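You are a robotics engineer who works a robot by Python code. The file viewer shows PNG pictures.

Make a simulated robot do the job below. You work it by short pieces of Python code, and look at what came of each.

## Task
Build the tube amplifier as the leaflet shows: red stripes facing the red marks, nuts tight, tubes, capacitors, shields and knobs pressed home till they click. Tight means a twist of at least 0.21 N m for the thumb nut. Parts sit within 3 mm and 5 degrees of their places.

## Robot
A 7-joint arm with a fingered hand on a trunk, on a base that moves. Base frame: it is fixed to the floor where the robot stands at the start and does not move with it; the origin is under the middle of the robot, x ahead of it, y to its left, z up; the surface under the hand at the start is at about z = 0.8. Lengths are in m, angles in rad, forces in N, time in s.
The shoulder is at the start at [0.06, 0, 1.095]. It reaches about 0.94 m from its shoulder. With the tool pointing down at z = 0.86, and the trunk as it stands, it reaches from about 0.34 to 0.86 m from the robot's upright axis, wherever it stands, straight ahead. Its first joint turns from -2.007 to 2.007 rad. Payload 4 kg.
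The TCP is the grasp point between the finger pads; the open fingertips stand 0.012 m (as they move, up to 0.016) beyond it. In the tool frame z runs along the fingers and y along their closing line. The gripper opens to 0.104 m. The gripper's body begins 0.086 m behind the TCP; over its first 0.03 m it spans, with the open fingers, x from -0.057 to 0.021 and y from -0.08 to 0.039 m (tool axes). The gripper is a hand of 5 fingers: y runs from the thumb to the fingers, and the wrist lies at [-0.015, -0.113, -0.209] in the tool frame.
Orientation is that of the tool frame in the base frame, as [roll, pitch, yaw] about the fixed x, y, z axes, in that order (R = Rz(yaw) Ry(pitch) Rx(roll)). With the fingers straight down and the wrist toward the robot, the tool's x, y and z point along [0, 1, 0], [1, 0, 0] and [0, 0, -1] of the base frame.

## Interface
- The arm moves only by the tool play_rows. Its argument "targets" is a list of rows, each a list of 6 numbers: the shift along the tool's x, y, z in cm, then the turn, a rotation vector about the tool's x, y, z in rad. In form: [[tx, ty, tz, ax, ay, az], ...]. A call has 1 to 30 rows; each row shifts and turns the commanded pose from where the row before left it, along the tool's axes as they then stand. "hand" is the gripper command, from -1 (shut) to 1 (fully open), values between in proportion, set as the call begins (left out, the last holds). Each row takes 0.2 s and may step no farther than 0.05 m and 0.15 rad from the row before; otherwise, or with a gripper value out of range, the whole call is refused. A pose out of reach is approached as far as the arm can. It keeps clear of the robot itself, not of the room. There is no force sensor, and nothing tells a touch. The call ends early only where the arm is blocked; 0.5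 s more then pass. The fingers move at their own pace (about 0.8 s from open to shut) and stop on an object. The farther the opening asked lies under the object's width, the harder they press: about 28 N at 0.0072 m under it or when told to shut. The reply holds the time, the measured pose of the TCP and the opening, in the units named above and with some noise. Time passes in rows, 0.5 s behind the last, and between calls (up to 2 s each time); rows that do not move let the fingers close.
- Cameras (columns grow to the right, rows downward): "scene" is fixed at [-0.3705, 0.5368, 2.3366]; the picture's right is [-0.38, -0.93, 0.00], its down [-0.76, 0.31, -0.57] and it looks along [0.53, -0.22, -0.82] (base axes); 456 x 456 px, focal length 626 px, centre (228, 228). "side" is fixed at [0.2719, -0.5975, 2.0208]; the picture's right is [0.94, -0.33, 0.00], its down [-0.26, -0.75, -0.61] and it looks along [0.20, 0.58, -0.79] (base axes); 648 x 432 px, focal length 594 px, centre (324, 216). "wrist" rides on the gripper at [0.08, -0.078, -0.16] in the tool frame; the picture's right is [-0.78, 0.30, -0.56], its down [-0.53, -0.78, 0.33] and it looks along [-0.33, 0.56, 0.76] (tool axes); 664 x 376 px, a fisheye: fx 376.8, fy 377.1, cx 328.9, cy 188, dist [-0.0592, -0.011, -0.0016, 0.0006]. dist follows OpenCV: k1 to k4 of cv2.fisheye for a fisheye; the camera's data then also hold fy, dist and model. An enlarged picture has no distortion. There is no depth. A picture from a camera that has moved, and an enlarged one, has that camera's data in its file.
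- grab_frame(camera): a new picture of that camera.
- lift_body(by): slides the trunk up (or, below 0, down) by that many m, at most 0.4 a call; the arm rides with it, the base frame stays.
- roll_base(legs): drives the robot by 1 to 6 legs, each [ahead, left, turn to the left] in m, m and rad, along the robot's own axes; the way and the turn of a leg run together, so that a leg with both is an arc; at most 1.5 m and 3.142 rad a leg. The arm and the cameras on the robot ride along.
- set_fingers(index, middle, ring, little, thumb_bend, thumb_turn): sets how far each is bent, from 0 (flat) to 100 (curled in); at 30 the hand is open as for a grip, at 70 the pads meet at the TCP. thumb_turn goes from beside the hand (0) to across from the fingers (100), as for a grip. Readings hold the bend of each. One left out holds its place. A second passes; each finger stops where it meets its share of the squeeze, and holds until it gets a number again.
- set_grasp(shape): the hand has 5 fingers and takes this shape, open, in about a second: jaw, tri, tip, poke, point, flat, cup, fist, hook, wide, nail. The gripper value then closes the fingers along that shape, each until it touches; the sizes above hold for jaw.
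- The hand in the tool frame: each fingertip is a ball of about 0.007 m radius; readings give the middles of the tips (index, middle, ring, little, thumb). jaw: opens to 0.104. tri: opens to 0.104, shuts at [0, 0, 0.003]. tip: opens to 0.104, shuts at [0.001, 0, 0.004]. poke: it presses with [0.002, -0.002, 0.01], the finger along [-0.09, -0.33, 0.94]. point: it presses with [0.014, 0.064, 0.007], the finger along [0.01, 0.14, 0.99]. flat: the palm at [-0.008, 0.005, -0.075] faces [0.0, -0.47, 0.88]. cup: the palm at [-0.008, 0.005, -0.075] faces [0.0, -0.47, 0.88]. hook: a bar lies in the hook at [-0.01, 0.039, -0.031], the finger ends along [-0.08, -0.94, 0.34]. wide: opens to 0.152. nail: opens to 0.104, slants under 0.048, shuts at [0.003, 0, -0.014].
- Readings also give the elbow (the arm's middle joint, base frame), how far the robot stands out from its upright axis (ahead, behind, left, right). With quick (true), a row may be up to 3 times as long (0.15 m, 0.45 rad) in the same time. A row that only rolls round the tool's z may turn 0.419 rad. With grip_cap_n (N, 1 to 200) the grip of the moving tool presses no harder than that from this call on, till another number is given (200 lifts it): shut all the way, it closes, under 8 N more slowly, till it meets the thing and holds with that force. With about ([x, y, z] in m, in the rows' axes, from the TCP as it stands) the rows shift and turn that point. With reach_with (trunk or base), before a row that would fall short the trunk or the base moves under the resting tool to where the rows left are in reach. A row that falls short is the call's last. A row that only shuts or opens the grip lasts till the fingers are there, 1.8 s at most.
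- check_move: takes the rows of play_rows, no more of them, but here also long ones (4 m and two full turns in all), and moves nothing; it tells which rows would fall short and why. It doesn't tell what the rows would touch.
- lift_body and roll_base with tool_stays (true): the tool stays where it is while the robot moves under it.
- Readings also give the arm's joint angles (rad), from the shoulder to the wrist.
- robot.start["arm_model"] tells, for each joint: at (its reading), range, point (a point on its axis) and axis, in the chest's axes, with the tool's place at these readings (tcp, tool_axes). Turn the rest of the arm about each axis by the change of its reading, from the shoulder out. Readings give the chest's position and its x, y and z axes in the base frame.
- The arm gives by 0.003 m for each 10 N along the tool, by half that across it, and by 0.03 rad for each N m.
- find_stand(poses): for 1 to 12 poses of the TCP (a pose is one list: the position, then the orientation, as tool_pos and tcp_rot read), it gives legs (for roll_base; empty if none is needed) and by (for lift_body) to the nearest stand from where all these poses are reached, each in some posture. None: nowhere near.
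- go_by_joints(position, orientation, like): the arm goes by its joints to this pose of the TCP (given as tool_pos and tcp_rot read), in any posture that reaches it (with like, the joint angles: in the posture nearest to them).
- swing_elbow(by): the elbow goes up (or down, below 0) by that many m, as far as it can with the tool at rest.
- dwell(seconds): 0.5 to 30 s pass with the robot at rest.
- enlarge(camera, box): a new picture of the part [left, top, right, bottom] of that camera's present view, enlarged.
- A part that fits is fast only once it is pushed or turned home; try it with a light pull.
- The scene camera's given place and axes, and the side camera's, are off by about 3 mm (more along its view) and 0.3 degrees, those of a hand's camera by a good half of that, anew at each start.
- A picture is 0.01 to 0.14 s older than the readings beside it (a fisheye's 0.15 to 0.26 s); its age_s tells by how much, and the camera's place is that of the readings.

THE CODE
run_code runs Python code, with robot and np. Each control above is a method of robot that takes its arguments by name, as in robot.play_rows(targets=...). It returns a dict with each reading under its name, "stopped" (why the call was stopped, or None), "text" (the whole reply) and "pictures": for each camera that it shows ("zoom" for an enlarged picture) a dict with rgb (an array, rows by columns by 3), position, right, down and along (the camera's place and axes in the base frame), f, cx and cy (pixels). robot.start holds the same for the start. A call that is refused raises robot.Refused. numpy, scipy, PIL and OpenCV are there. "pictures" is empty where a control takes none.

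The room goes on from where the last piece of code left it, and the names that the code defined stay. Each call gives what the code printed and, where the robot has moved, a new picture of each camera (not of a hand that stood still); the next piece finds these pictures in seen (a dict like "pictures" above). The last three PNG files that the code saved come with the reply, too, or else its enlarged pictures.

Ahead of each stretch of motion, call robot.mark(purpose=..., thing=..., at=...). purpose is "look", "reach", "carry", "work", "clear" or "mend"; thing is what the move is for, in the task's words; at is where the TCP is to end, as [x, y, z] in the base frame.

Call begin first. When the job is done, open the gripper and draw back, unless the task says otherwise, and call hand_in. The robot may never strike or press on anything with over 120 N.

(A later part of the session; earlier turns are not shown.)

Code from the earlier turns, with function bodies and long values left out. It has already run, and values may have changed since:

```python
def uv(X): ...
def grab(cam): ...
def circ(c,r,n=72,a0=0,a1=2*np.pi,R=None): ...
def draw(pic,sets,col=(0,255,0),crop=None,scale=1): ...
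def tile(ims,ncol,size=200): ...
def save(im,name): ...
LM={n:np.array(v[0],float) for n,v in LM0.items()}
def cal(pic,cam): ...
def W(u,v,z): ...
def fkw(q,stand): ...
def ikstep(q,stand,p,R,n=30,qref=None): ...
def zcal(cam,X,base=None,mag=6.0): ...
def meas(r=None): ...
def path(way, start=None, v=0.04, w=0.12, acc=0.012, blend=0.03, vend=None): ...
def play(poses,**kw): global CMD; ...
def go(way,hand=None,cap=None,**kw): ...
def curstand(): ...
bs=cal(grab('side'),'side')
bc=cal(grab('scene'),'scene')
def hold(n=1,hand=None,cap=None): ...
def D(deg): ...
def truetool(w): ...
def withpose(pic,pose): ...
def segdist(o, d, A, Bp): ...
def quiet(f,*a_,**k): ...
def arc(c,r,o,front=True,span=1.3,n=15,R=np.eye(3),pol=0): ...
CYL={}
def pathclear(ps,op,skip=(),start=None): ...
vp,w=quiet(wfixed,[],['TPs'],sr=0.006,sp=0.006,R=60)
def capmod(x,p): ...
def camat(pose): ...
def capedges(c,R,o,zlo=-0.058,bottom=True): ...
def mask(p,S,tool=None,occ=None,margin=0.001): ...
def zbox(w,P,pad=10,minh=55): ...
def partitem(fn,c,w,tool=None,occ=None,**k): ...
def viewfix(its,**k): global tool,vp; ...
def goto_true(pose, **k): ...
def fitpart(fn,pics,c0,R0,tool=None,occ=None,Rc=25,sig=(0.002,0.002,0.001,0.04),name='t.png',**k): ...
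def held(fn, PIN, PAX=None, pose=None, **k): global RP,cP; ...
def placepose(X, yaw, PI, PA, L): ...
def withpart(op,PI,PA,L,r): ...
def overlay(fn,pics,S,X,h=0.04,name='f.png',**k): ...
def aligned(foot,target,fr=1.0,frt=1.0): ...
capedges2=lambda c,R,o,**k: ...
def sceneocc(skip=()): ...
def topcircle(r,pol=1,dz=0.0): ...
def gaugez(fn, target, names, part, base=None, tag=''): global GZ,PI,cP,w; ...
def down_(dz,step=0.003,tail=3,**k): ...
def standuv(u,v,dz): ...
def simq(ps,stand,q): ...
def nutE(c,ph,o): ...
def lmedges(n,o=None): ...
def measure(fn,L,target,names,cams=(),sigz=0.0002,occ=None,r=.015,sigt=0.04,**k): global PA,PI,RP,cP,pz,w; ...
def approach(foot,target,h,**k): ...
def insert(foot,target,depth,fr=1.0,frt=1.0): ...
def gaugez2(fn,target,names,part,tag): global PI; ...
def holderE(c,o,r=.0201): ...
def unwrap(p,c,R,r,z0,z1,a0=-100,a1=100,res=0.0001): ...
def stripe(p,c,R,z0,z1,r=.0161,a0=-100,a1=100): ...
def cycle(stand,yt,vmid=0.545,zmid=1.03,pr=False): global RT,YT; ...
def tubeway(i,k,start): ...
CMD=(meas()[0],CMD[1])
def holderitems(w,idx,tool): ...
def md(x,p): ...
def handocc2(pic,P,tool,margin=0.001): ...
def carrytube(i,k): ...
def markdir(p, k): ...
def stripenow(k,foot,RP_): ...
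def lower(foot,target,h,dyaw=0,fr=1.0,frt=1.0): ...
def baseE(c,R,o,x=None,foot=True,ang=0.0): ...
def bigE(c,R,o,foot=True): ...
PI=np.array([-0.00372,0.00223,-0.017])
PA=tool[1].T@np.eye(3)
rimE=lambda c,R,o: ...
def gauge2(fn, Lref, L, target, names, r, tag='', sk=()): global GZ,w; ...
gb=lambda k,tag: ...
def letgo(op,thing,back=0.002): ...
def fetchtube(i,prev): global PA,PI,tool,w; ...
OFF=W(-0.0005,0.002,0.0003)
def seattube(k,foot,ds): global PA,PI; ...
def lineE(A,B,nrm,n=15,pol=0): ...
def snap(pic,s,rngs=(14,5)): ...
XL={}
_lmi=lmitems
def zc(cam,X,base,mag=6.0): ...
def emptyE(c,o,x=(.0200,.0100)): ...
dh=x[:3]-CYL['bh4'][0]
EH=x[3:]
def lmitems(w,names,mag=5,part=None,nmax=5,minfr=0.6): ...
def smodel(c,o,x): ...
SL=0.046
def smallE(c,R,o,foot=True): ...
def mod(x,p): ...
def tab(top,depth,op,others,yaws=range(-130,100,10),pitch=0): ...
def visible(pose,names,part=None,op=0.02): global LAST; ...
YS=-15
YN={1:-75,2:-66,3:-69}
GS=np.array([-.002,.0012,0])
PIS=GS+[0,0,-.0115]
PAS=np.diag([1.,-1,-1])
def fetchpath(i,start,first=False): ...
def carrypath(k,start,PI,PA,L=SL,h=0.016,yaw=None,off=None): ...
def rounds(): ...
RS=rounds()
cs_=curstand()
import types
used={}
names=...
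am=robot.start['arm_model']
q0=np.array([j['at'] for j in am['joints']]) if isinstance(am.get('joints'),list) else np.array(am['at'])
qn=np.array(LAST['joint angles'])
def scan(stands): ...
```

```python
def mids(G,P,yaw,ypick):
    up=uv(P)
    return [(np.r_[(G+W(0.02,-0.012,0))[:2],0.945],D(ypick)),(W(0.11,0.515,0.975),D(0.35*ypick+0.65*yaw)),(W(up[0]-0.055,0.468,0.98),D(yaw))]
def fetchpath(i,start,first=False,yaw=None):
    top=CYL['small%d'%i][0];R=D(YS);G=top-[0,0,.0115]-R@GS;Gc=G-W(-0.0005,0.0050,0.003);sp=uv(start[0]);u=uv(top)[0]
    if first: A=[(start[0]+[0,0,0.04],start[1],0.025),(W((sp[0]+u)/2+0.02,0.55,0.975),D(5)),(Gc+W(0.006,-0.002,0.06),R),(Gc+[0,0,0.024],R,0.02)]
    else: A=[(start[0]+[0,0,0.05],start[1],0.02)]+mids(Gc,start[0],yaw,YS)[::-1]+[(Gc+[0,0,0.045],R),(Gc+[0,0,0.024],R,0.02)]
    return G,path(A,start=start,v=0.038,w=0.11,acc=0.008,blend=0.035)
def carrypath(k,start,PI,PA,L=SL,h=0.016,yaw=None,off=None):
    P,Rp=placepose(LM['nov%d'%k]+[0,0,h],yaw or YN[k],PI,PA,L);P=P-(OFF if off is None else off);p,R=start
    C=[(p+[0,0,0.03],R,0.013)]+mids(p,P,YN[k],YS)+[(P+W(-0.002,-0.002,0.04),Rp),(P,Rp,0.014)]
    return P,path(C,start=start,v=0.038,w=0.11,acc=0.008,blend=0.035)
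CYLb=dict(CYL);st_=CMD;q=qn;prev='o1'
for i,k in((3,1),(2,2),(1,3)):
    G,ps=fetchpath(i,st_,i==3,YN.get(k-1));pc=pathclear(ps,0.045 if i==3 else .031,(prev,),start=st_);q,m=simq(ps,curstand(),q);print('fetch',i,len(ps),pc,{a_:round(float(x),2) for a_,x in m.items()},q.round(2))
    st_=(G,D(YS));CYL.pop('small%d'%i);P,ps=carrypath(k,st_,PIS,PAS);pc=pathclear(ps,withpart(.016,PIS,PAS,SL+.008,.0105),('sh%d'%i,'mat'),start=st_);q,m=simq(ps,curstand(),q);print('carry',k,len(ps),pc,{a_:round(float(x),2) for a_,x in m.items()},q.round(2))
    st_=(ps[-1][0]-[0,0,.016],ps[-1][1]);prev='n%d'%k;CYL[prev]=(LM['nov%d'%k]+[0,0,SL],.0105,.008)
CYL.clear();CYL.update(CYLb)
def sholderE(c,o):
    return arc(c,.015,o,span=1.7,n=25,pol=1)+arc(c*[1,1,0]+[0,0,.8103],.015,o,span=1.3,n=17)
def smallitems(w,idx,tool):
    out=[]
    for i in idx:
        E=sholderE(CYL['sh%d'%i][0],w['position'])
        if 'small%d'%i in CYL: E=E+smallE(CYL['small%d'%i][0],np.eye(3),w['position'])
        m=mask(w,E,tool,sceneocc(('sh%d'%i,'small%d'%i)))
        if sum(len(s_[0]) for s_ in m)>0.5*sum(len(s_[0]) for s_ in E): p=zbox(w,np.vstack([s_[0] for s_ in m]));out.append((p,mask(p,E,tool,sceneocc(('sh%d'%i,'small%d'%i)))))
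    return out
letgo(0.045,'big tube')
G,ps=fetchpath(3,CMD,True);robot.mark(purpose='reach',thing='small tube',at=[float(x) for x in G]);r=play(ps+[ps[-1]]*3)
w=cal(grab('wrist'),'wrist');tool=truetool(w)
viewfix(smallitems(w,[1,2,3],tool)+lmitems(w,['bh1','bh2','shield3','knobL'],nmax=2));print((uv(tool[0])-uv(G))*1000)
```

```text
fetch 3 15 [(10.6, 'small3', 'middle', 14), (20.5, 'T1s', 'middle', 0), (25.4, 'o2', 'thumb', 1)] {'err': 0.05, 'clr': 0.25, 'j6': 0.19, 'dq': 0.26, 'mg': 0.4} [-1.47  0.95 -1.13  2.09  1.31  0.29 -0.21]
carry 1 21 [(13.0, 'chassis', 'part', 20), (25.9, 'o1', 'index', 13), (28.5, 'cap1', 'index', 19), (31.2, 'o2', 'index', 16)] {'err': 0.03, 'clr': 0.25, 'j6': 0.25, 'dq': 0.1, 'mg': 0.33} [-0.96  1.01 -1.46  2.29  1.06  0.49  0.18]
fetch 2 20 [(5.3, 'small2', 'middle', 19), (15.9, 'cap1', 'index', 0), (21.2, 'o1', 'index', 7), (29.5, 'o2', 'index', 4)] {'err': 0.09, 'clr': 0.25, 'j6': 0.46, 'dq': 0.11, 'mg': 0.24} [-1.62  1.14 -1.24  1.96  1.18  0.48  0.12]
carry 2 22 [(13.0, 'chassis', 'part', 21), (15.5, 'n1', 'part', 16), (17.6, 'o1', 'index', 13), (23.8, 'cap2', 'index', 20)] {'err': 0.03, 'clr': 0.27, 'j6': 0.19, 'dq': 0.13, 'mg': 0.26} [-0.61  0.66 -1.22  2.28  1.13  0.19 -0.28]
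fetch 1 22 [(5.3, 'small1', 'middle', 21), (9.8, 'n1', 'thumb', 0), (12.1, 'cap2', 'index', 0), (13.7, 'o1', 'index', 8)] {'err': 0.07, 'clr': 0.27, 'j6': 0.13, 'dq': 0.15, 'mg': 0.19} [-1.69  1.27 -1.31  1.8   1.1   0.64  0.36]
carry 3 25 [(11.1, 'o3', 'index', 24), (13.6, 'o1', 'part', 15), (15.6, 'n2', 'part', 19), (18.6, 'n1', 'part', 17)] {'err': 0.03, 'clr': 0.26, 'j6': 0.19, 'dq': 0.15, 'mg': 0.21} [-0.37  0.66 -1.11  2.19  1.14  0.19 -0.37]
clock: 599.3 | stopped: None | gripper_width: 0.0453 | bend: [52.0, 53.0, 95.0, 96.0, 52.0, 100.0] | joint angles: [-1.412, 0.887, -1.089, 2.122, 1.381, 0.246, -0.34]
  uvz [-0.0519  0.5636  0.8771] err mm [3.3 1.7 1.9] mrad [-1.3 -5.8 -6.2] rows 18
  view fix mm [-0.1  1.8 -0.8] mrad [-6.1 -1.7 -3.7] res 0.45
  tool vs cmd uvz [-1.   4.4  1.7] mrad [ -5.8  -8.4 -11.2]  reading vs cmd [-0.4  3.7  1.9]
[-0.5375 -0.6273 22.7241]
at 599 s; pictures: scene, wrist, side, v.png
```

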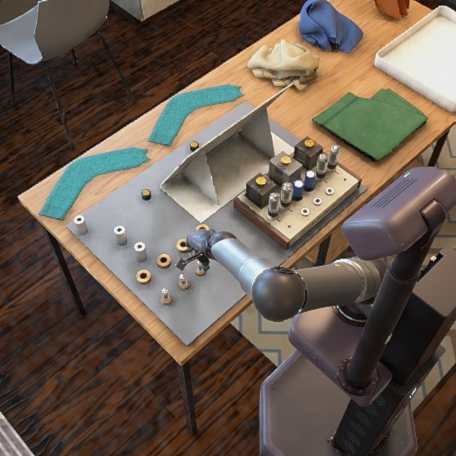

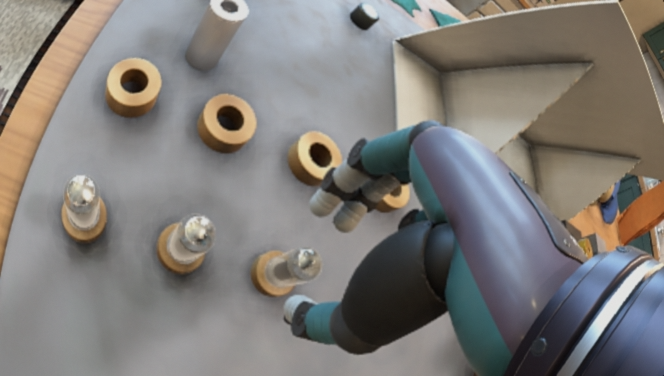

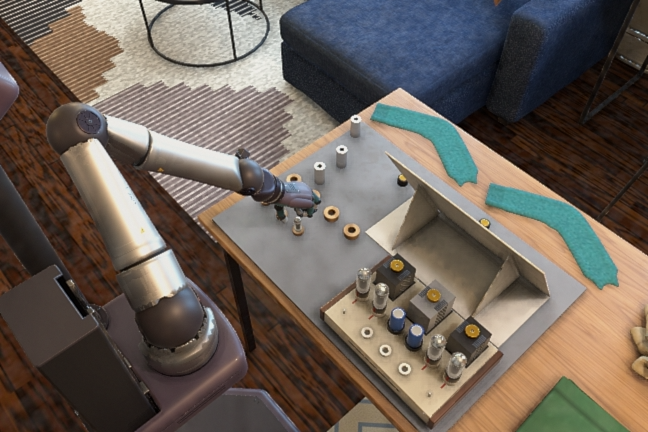

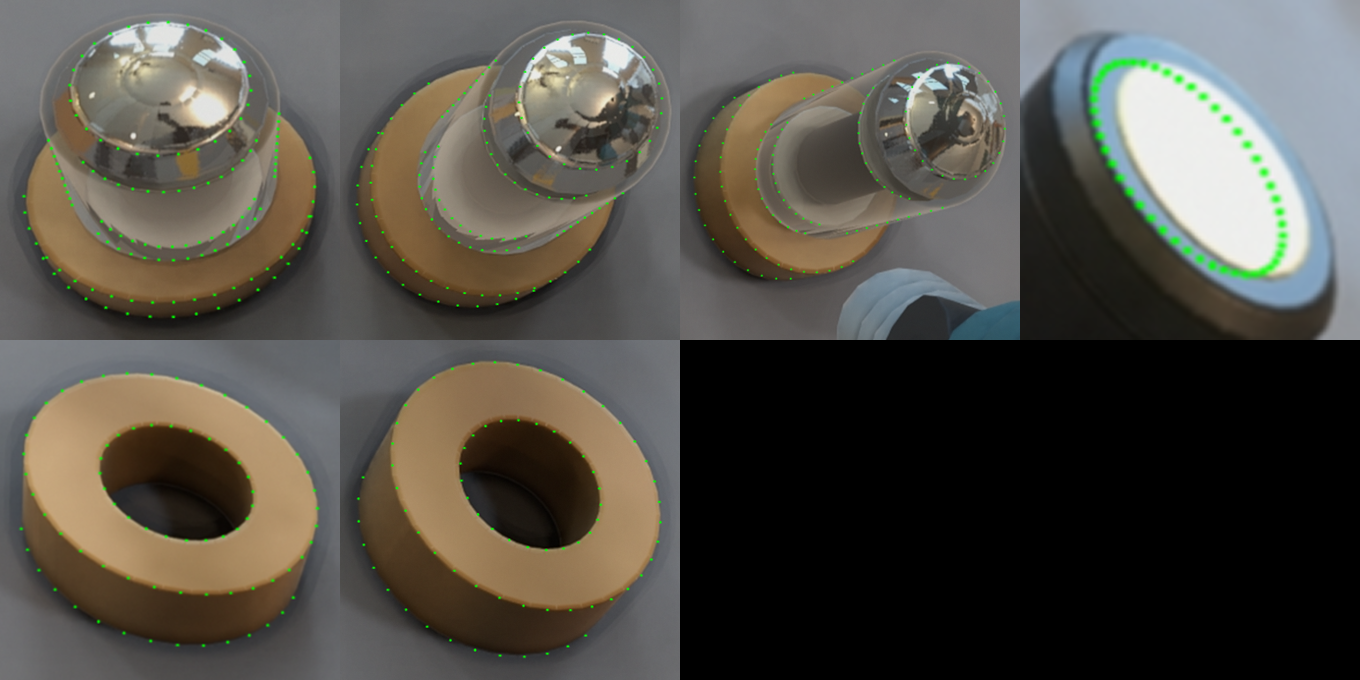

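```python
def gripsmall(i):
    global PI,PA
    top=CYL['small%d'%i][0];R=D(YS);G=top-[0,0,.0115]-R@GS
    assert np.linalg.norm(tool[0]-G-[0,0,.024])<0.006
    T=goto_true((G,R));quiet(go,[(T[0]+[0,0,0.014],T[1]),T],v=0.012,acc=0.006,blend=0.008)
    r=hold(3,hand=-0.87);print(r['fingertips'])
    PI,PA=held(smallE,PIS,sig=(0.002,0.002,0.0001,0.04))
viewfix(smallitems(w,[2,3],tool)+lmitems(w,['bh1','bh2']));print((uv(tool[0])-uv(G))*1000)
gripsmall(3)
```

```text
view fix mm [ 0.2  1.5 -0.9] mrad [-5.1 -0.5 -3.4] res 0.43
  tool vs cmd uvz [-0.9  4.5  1.5] mrad [ -4.8  -7.2 -10.9]  reading vs cmd [-0.4  3.7  1.9]
[-0.3925 -0.4734 22.4931]
clock: 602.7 | stopped: None | gripper_width: 0.0129 | bend: [69.0, 65.0, 100.0, 100.0, 63.0, 100.0] | joint angles: [-1.314, 0.869, -0.96, 2.112, 1.511, 0.169, -0.49]
  uvz [-0.0522  0.5645  0.8543] err mm [3.5 2.5 1.6] mrad [ -9.    2.  -10.1] rows 3
[[0.009, 0.0089, 0.0035], [-0.0092, 0.0145, 0.0038], [-0.0248, -0.0063, -0.0638], [-0.0359, -0.0065, -0.0702], [0.0013, -0.0143, 0.0014]]
  in tool [ -2.75   1.27 -11.51] axis in tool deg [-0.58  0.87] res 0.24
at 603 s; pictures: scene, wrist, side, v.png, t.png
```

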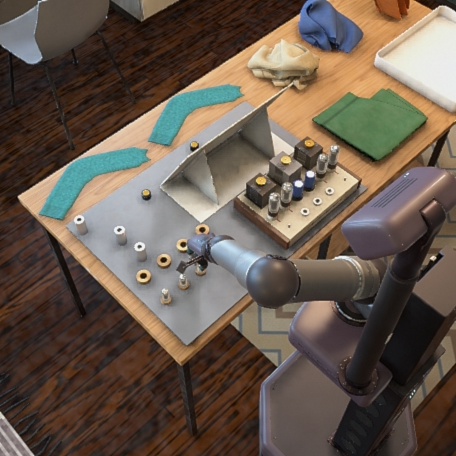

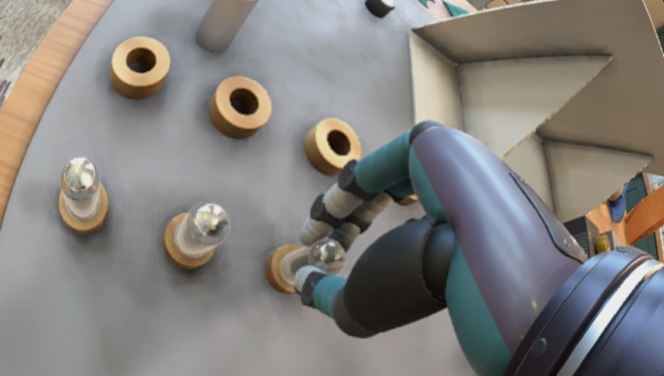

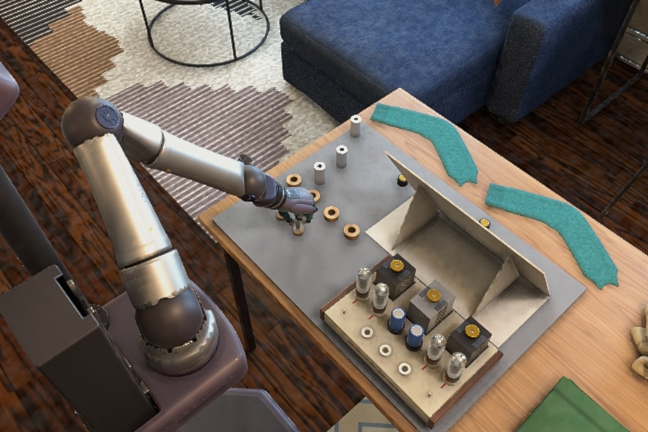

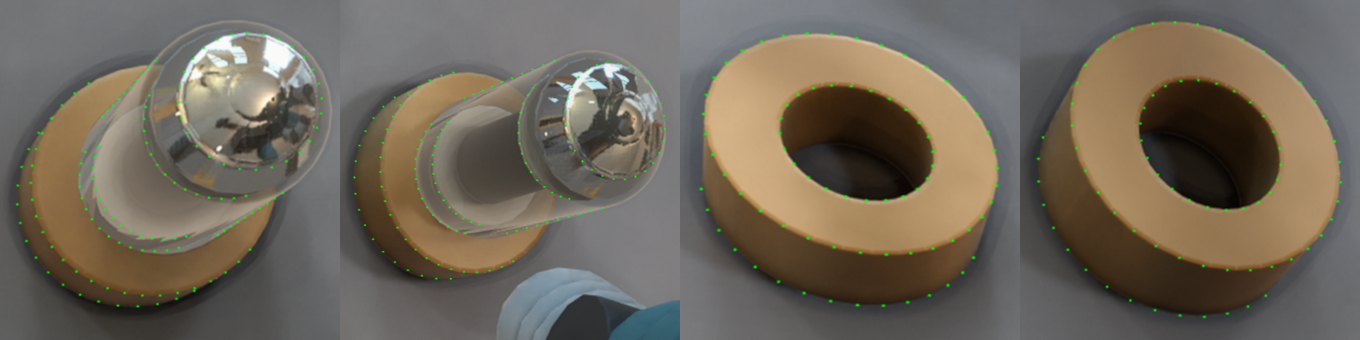

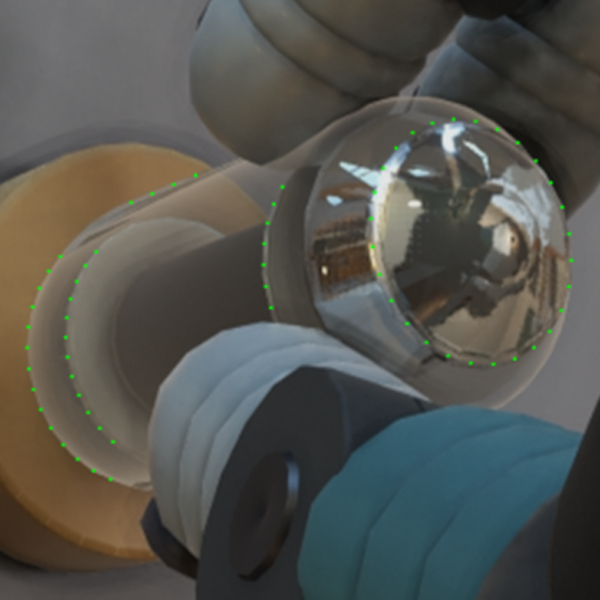

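```python
def carrysmall(i,k,off=None):
    CYL.pop('small%d'%i,None);P,ps=carrypath(k,CMD,PI,PA,off=off)
    pc=pathclear(ps,withpart(.016,PI,PA,SL+.008,.0105),('sh%d'%i,'mat'));q,m=simq(ps,curstand(),np.array(LAST['joint angles']));print(pc,{a_:round(float(x),2) for a_,x in m.items()},q.round(2))
    assert pc[0][0]>8 and m['err']<1 and m['mg']>0.12
    robot.mark(purpose='carry',thing='small tube',at=[float(x) for x in P-[0,0,0.016]]);return play(ps+[ps[-1]]*3)
r=carrysmall(3,1,off=W(-.001,.003,.001))
ALL=['nov2','nov3','cap1','cap2','corner','mark1','mark2','mark3','mark4']
foot=measure(smallE,SL,LM['nov1'],ALL,r=.011,sigz=0.0001)
p=withpose(zbox(withpose(w,vp),circ(LM['nov1'],.016,8)[0]),vp);save(draw(p,[circ(LM['nov1'],.0122,36)[0],circ(LM['nov1'],.0075,24)[0]]),'z.png')
```

```text
[(12.3, 'chassis', 'part', 21), (25.8, 'o1', 'index', 14), (30.0, 'cap1', 'index', 19), (31.5, 'o2', 'index', 17)] {'err': 0.05, 'clr': 0.25, 'j6': 0.17, 'dq': 0.17, 'mg': 0.32} [-0.97  1.02 -1.46  2.29  1.05  0.48  0.2 ]
clock: 608.6 | stopped: None | gripper_width: 0.0138 | bend: [69.0, 66.0, 100.0, 100.0, 63.0, 100.0] | joint angles: [-0.892, 0.972, -1.426, 2.285, 1.087, 0.449, 0.124]
  uvz [0.2821 0.4794 0.9189] err mm [2.3 3.4 1.3] mrad [ 2.9 -7.9 -1.9] rows 25
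  view fix mm [-0.1  1.3 -0.8] mrad [0.8 2.2 0.5] res 0.3
  tool vs cmd uvz [-2.7  3.1  0.8] mrad [ 4.1 -5.9 -3.4]  reading vs cmd [-2.3  3.4  1.3]
  foot rel target [-1.44 -0.58 15.76] top [-1.32  0.33 61.75] axis uv deg [0.15 1.13] in tool [ -2.56   1.73 -11.5 ] [0.89 1.32] res 0.49
at 609 s; pictures: scene, wrist, side, v.png, t.png, z.png
```

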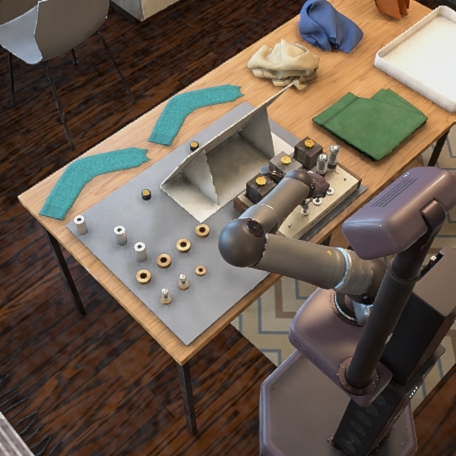

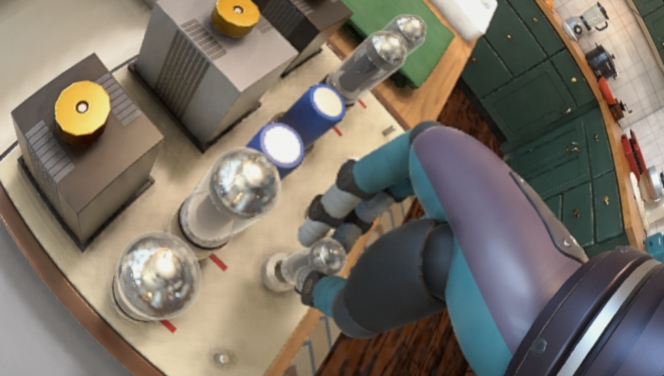

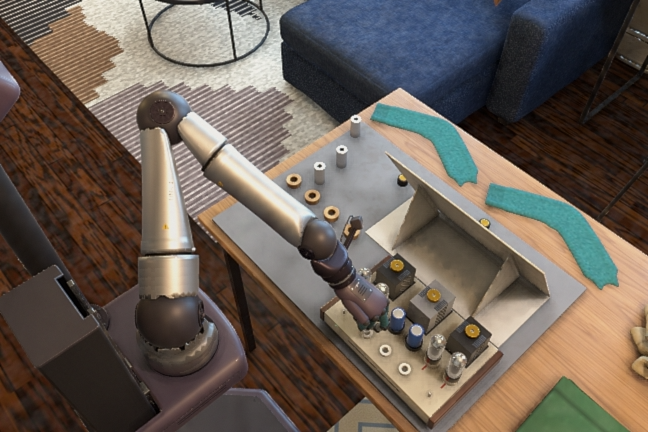

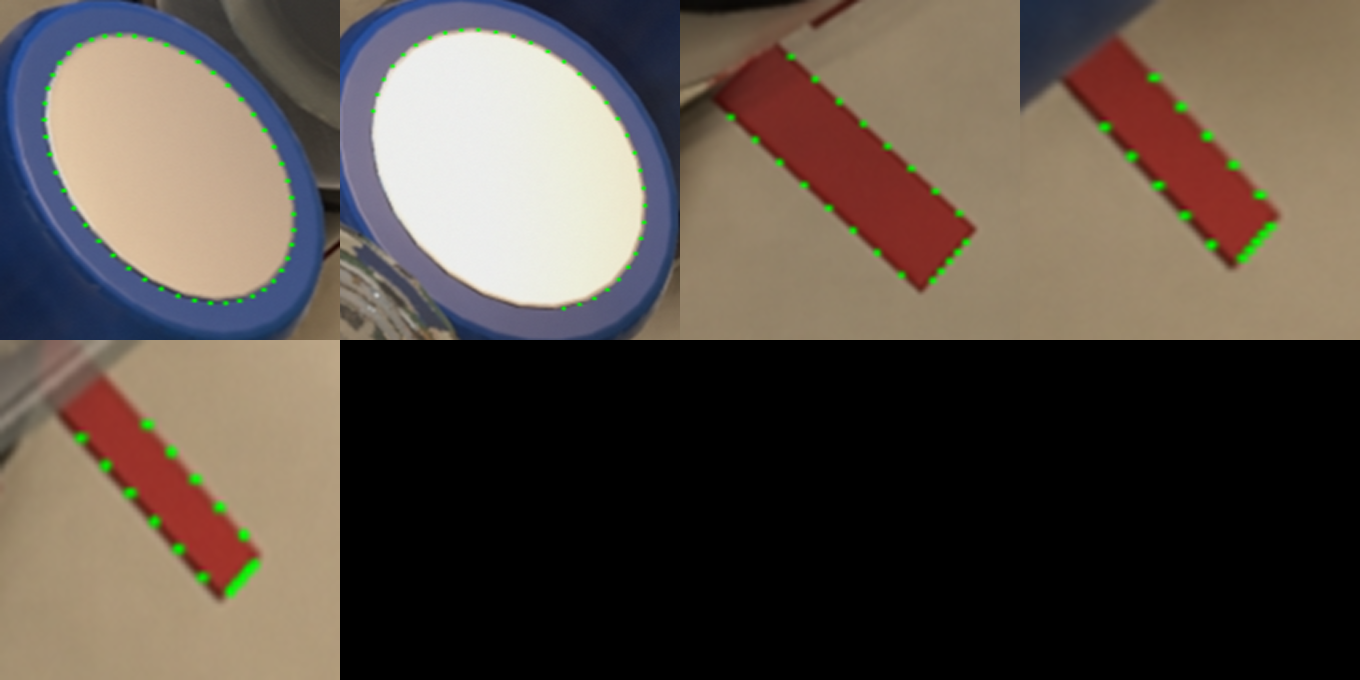

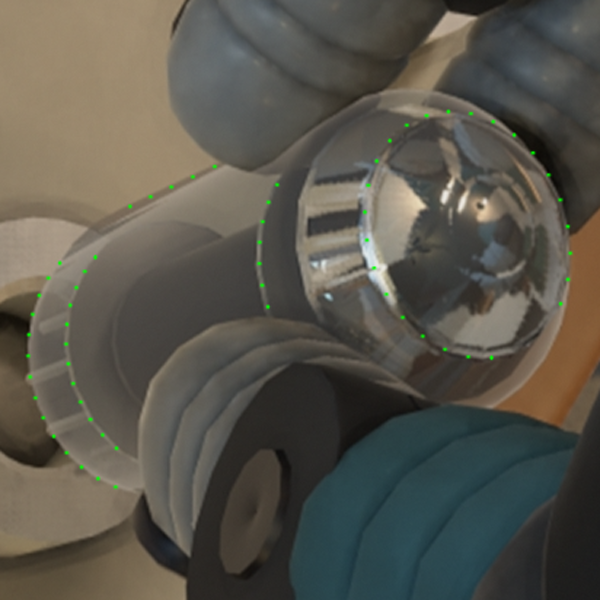

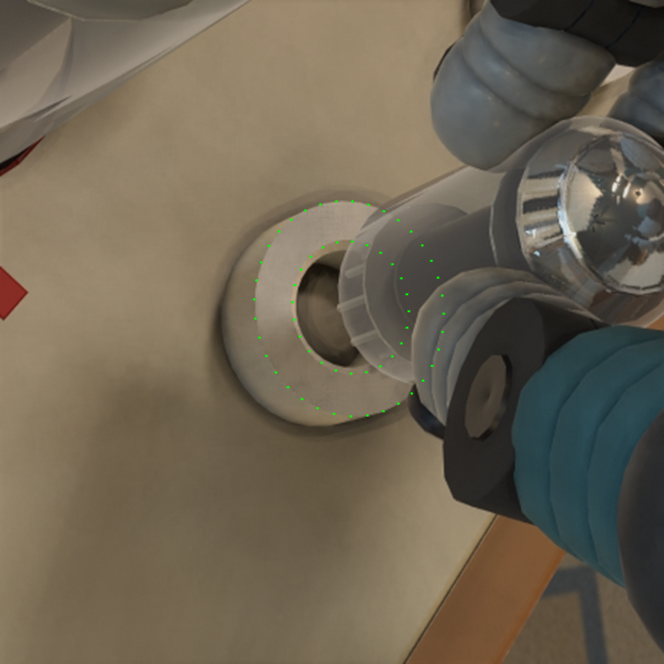

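```python
smallF=lambda c,R,o:smallE(c,R,o)[-2:]
gs=lambda k,tag:gauge2(smallF,SL-.002,SL,LM['nov%d'%k],ALL,.011,tag)
S=LM['nov1'];lower(foot,S,0.004)
foot=measure(smallE,SL,S,ALL,r=.011,sigz=0.0001);g0=dict(give=(tool[0]-CMD[0])[2]*1000)
p=withpose(zbox(withpose(w,vp),circ(S,.016,8)[0]),vp);save(draw(p,[circ(S,.0122,36)[0],circ(S,.0075,24)[0]]),'z.png')
```

```text
view fix mm [-0.1  1.3 -0.3] mrad [-2.1  1.2 -2.7] res 0.27
  tool vs cmd uvz [-2.   2.1  0.1] mrad [-0.1 -1.7 -2.7]  reading vs cmd [-0.8  2.   1.1]
  foot rel target [ 0.43 -1.26  3.31] top [ 0.8  -1.26 49.31] axis uv deg [ 0.46 -0.  ] in tool [ -2.83   1.75 -11.51] [0.43 1.81] res 0.43
at 610 s; pictures: scene, wrist, side, v.png, t.png, z.png
```

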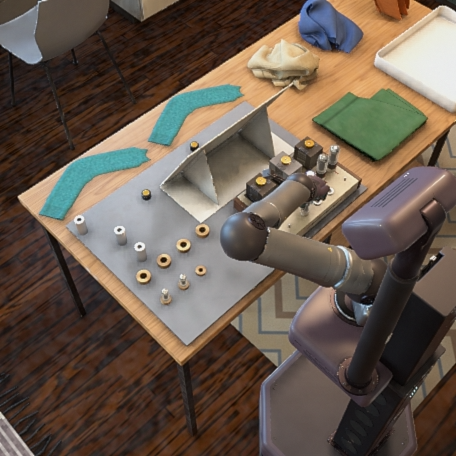

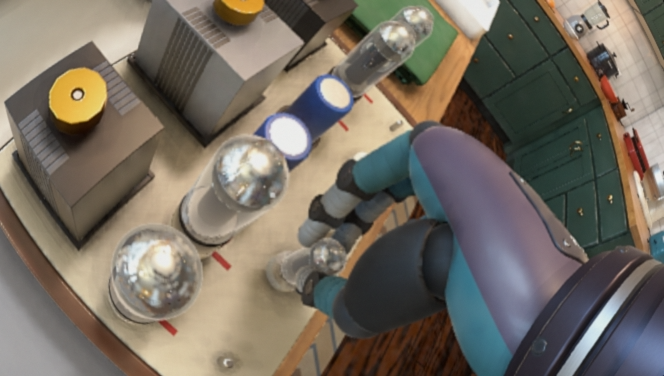

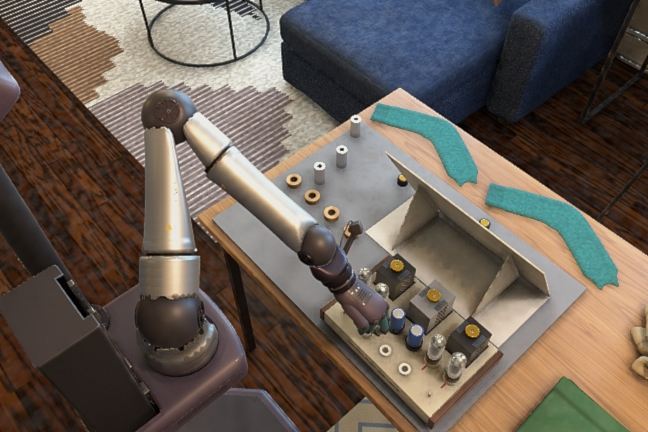

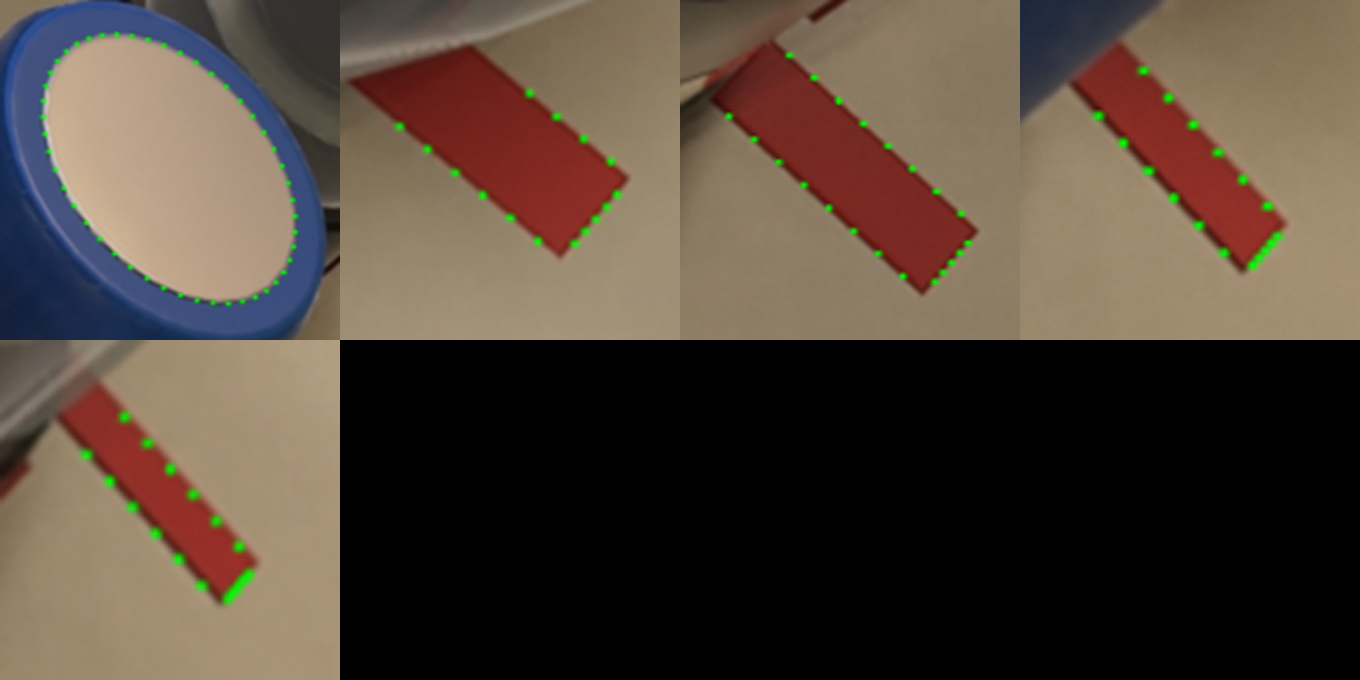

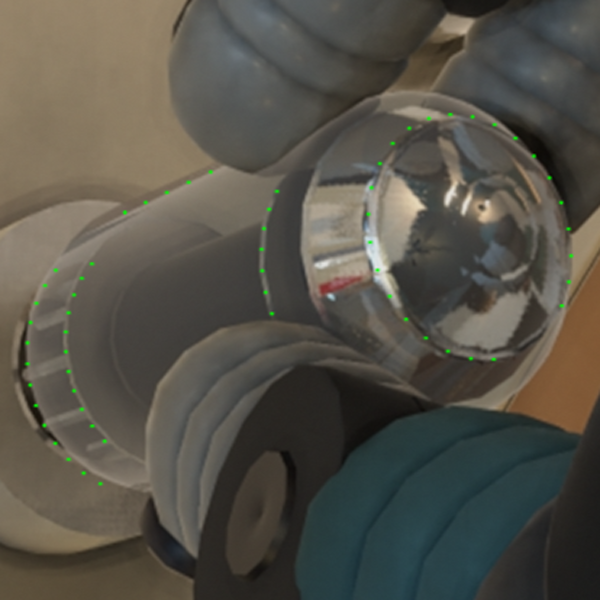

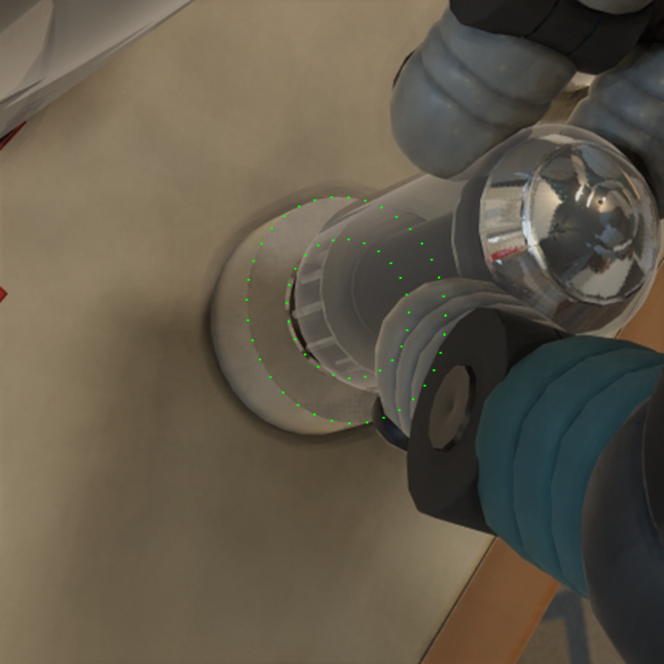

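```python
robot.mark(purpose='work',thing='small tube',at=[float(x) for x in CMD[0]-[0,0,.0033]])
lower(foot,S,-0.0070,fr=0.8,frt=0.5);g1=gs(1,'press');print(LAST['fingertips'])
p=withpose(zbox(withpose(w,vp),circ(S+[0,0,.02],.02,8)[0]),vp);save(draw(p,[np.vstack([s_[0] for s_ in smallE(S+[0,0,SL],np.eye(3),vp[0])])]),'z.png')
```

```text
press give 4.89 foot -1.57 slip 4.18 side -0.72 cmd 27.41 (reading give 4.8) res 0.16 lat [-4.1  2.9]
[[0.0086, 0.0069, 0.0024], [-0.0073, 0.0157, 0.0029], [-0.0249, -0.0036, -0.0661], [-0.0368, -0.0059, -0.0711], [-0.0014, -0.0127, 0.001]]
at 612 s; pictures: scene, wrist, side, v.png, t.png, z.png
```

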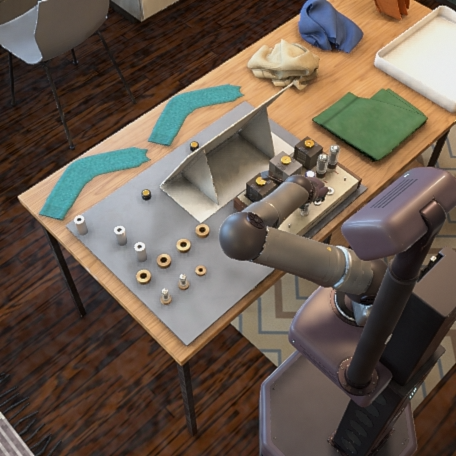

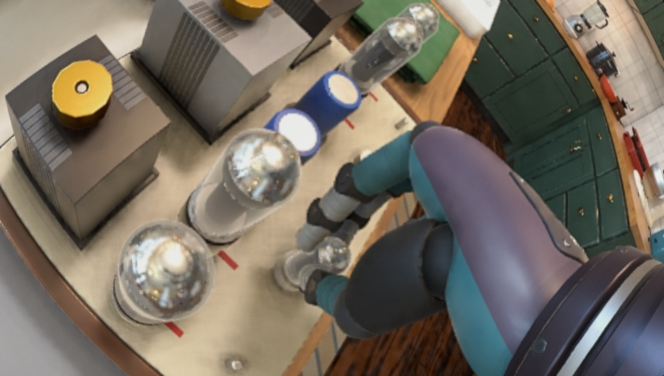

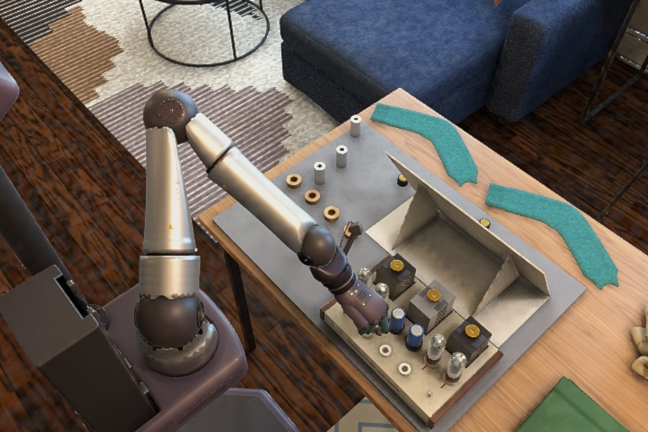

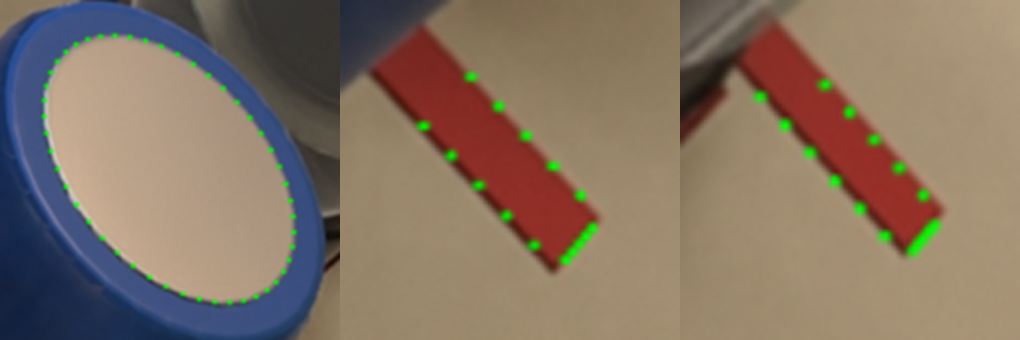

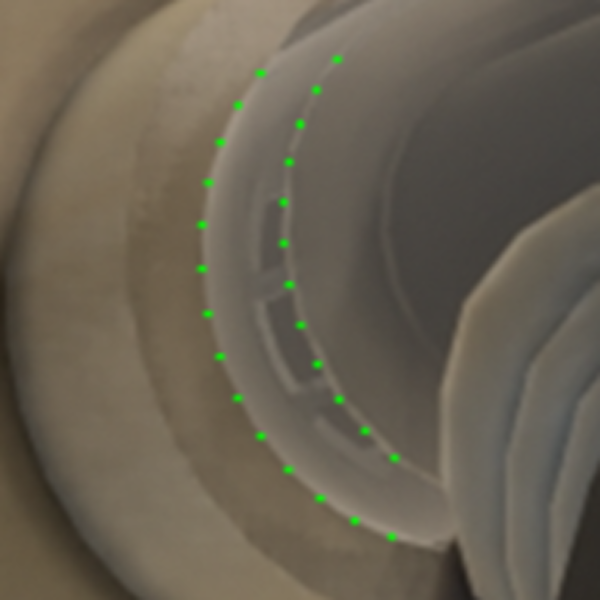

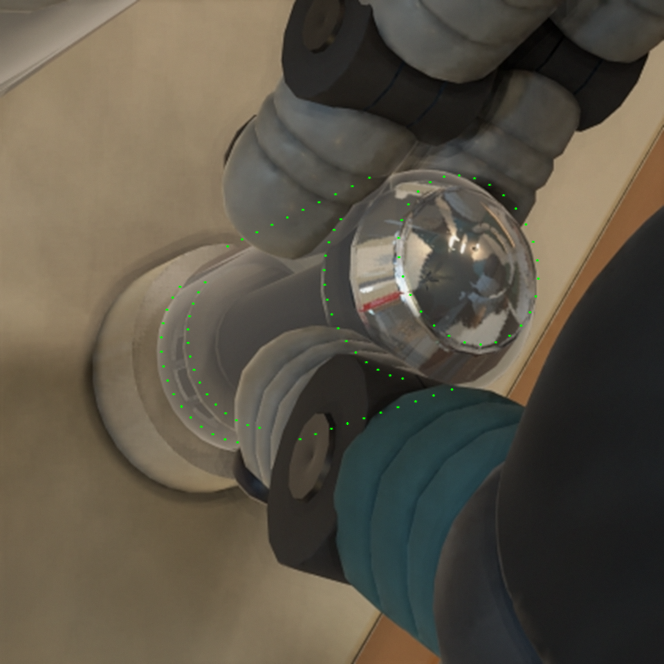

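```python
def lmitems(w,names,mag=5,part=None,nmax=5,minfr=None):
    out=_lmi(w,[n for n in names if n[:3] in('nov','oct')],mag,part,nmax,0.28)+_lmi(w,[n for n in names if n[:3] in('cap','shi','kno')],mag,part,nmax,0.5)+_lmi(w,[n for n in names if n[0]=='N'],mag,part,2,0.93);tl=truetool(w)
    for n in names:
        if n in XL or n[:2]=='bh':
            so=sceneocc((n,))
            def occ(o,P):
                m=so(o,P)
                if part is not None: m|=segdist(o,(P-o)*.999,tl[0]+tl[1]@PI,tl[0]+tl[1]@(PI-PA[:,2]*part[0]))<part[1]+.002
                return m
            E=XL[n] if n in XL else emptyE(CYL[n][0]+dh,w['position'],EH)
            if (E[0][0][0]-w['position'])@w['along']<0.03: continue
            m=mask(w,E,tl,occ,0.003)
            if len(m)>=len(E) and sum(len(s_[0]) for s_ in m)>(0.5 if n[:4]=='mark' else 0.7)*sum(len(s_[0]) for s_ in E):
                p=zbox(w,np.vstack([s_[0] for s_ in m]),pad=10,minh=60);out.append((p,mask(p,E,tl,occ,0.003)))
    return out
ALL=['nov1','nov2','nov3','cap1','cap2','N1','N2','N3','corner','mark1','mark2','mark3','mark4']
PI0,PA0=PI.copy(),PA.copy()
foot=measure(smallE,SL,S,ALL,r=.0095,sigz=0.002)
```

```text
view fix mm [-1.8 -0.  -0.7] mrad [ 1.1  1.9 -1.8] res 0.32
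  tool vs cmd uvz [-2.6  3.   4.2] mrad [ 2.2 -4.2 -5.7]  reading vs cmd [-3.4  4.   4.8]
  foot rel target [ 0.02 -0.08  0.01] top [ 0.35  0.1  46.  ] axis uv deg [0.4  0.22] in tool [ -3.45   2.32 -14.41] [0.8  2.02] res 0.32
at 612 s; pictures: v.png, t.png
```

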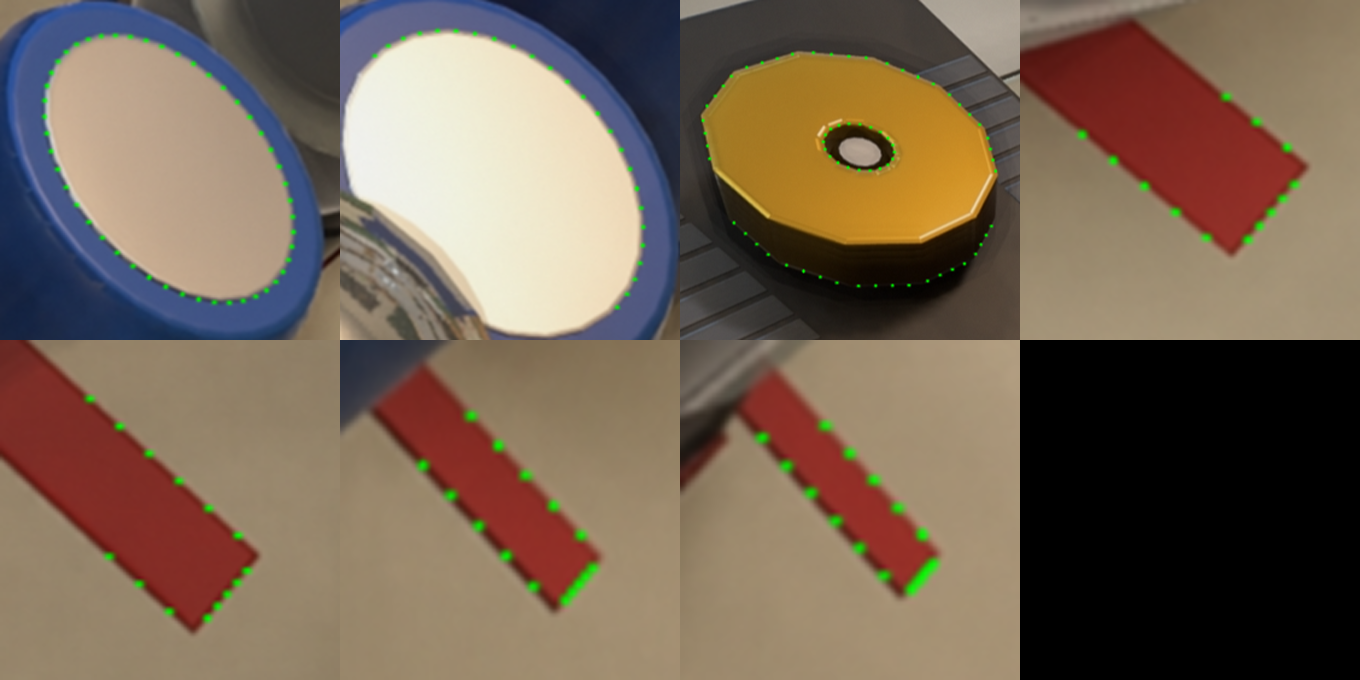

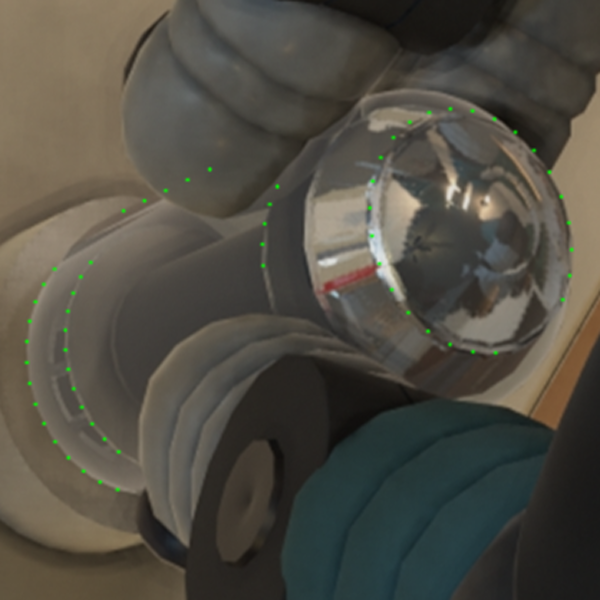

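```python
down_(-0.0080,step=0.005);PI,PA=PI0.copy(),PA0.copy()
foot=measure(smallE,SL,S,ALL,r=.0095,sigz=0.002);print(LAST['fingertips'])
```

```text
view fix mm [-0.8 -0.2  1.1] mrad [-1.3  1.3 -1.3] res 0.32
  tool vs cmd uvz [-2.5  2.4  0.5] mrad [ 3.2 -2.7 -5.6]  reading vs cmd [-1.7  3.2  1.9]
  foot rel target [ 2.09 -0.95  1.03] top [ 1.96  0.58 47.  ] axis uv deg [-0.16  1.91] in tool [ -2.91   3.96 -11.03] [2.54 1.8 ] res 0.54
[[0.0082, 0.006, 0.0023], [-0.0165, 0.0142, 0.0034], [-0.0249, -0.0036, -0.0661], [-0.0368, -0.0059, -0.0711], [0.0024, -0.0091, 0.001]]
at 614 s; pictures: scene, wrist, side, v.png, t.png
```

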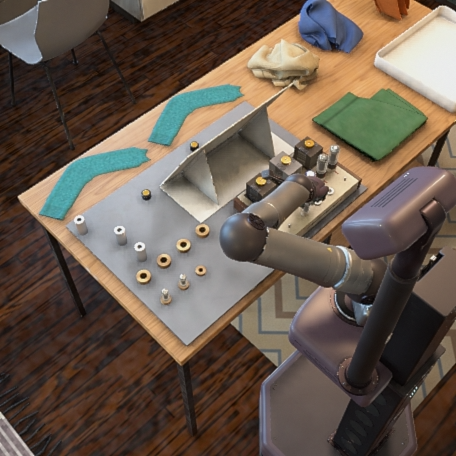

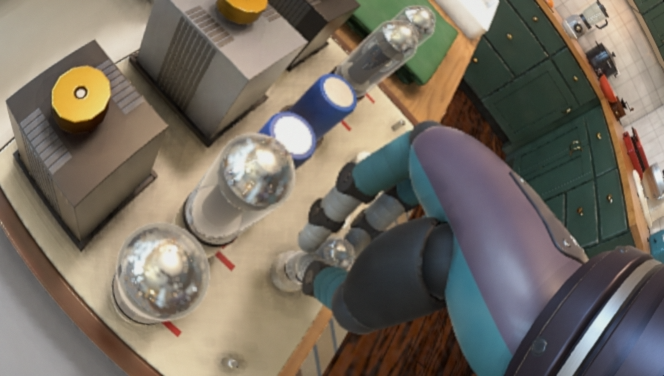

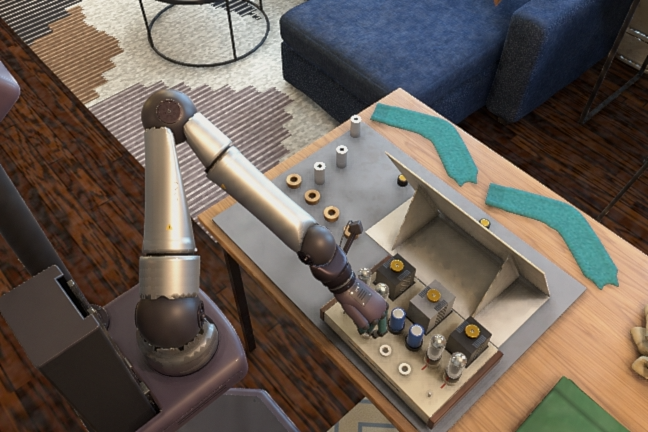

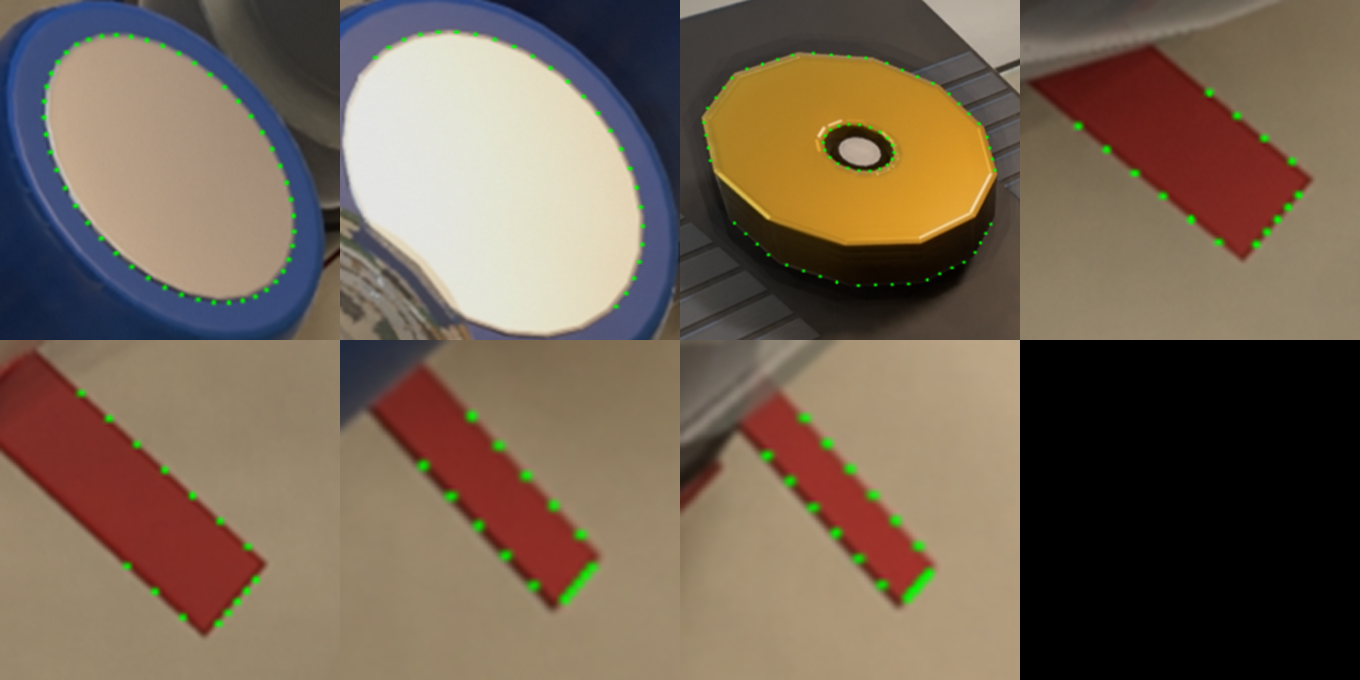

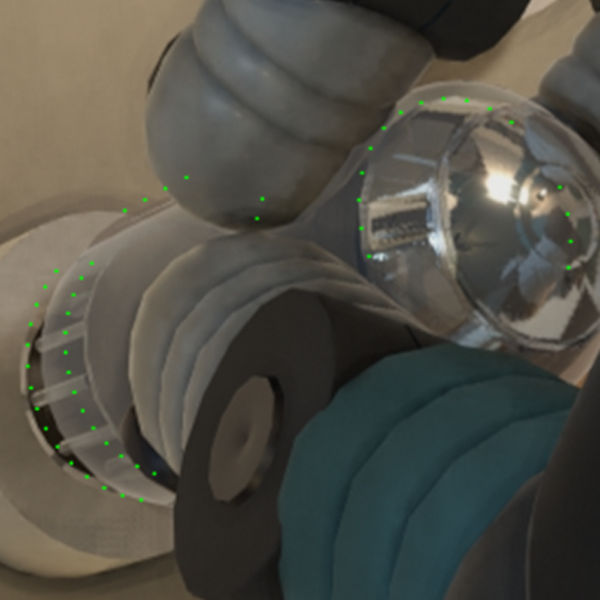

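```python
for ini in([-.0065,.004,-.014],):
    PI=np.array(ini);PA=PA0.copy()
    foot=measure(smallE,SL,S,ALL,r=.0095,sigz=0.002,sigt=0.1)
wv=withpose(w,vp)
ims=[withpose(zbox(wv,circ(S+[0,0,.03],.025,8)[0]),vp)['rgb'],zcal('side',S+[0,0,.03],bs,6)['rgb'],zcal('scene',S+[0,0,.03],bc,6)['rgb']]
save(tile(ims,3,640),'z.png')
```

```text
view fix mm [-0.8 -0.2  1.1] mrad [-1.3  1.2 -1.4] res 0.35
  tool vs cmd uvz [-2.5  2.4  0.5] mrad [ 3.2 -2.8 -5.7]  reading vs cmd [-1.7  3.2  1.9]
  foot rel target [ 1.5  -1.1   3.07] top [ 2.27 -1.87 49.06] axis uv deg [ 0.95 -0.95] in tool [ -5.34   3.68 -13.14] [-0.51  2.16] res 0.41
at 614 s; pictures: v.png, t.png, z.png
```

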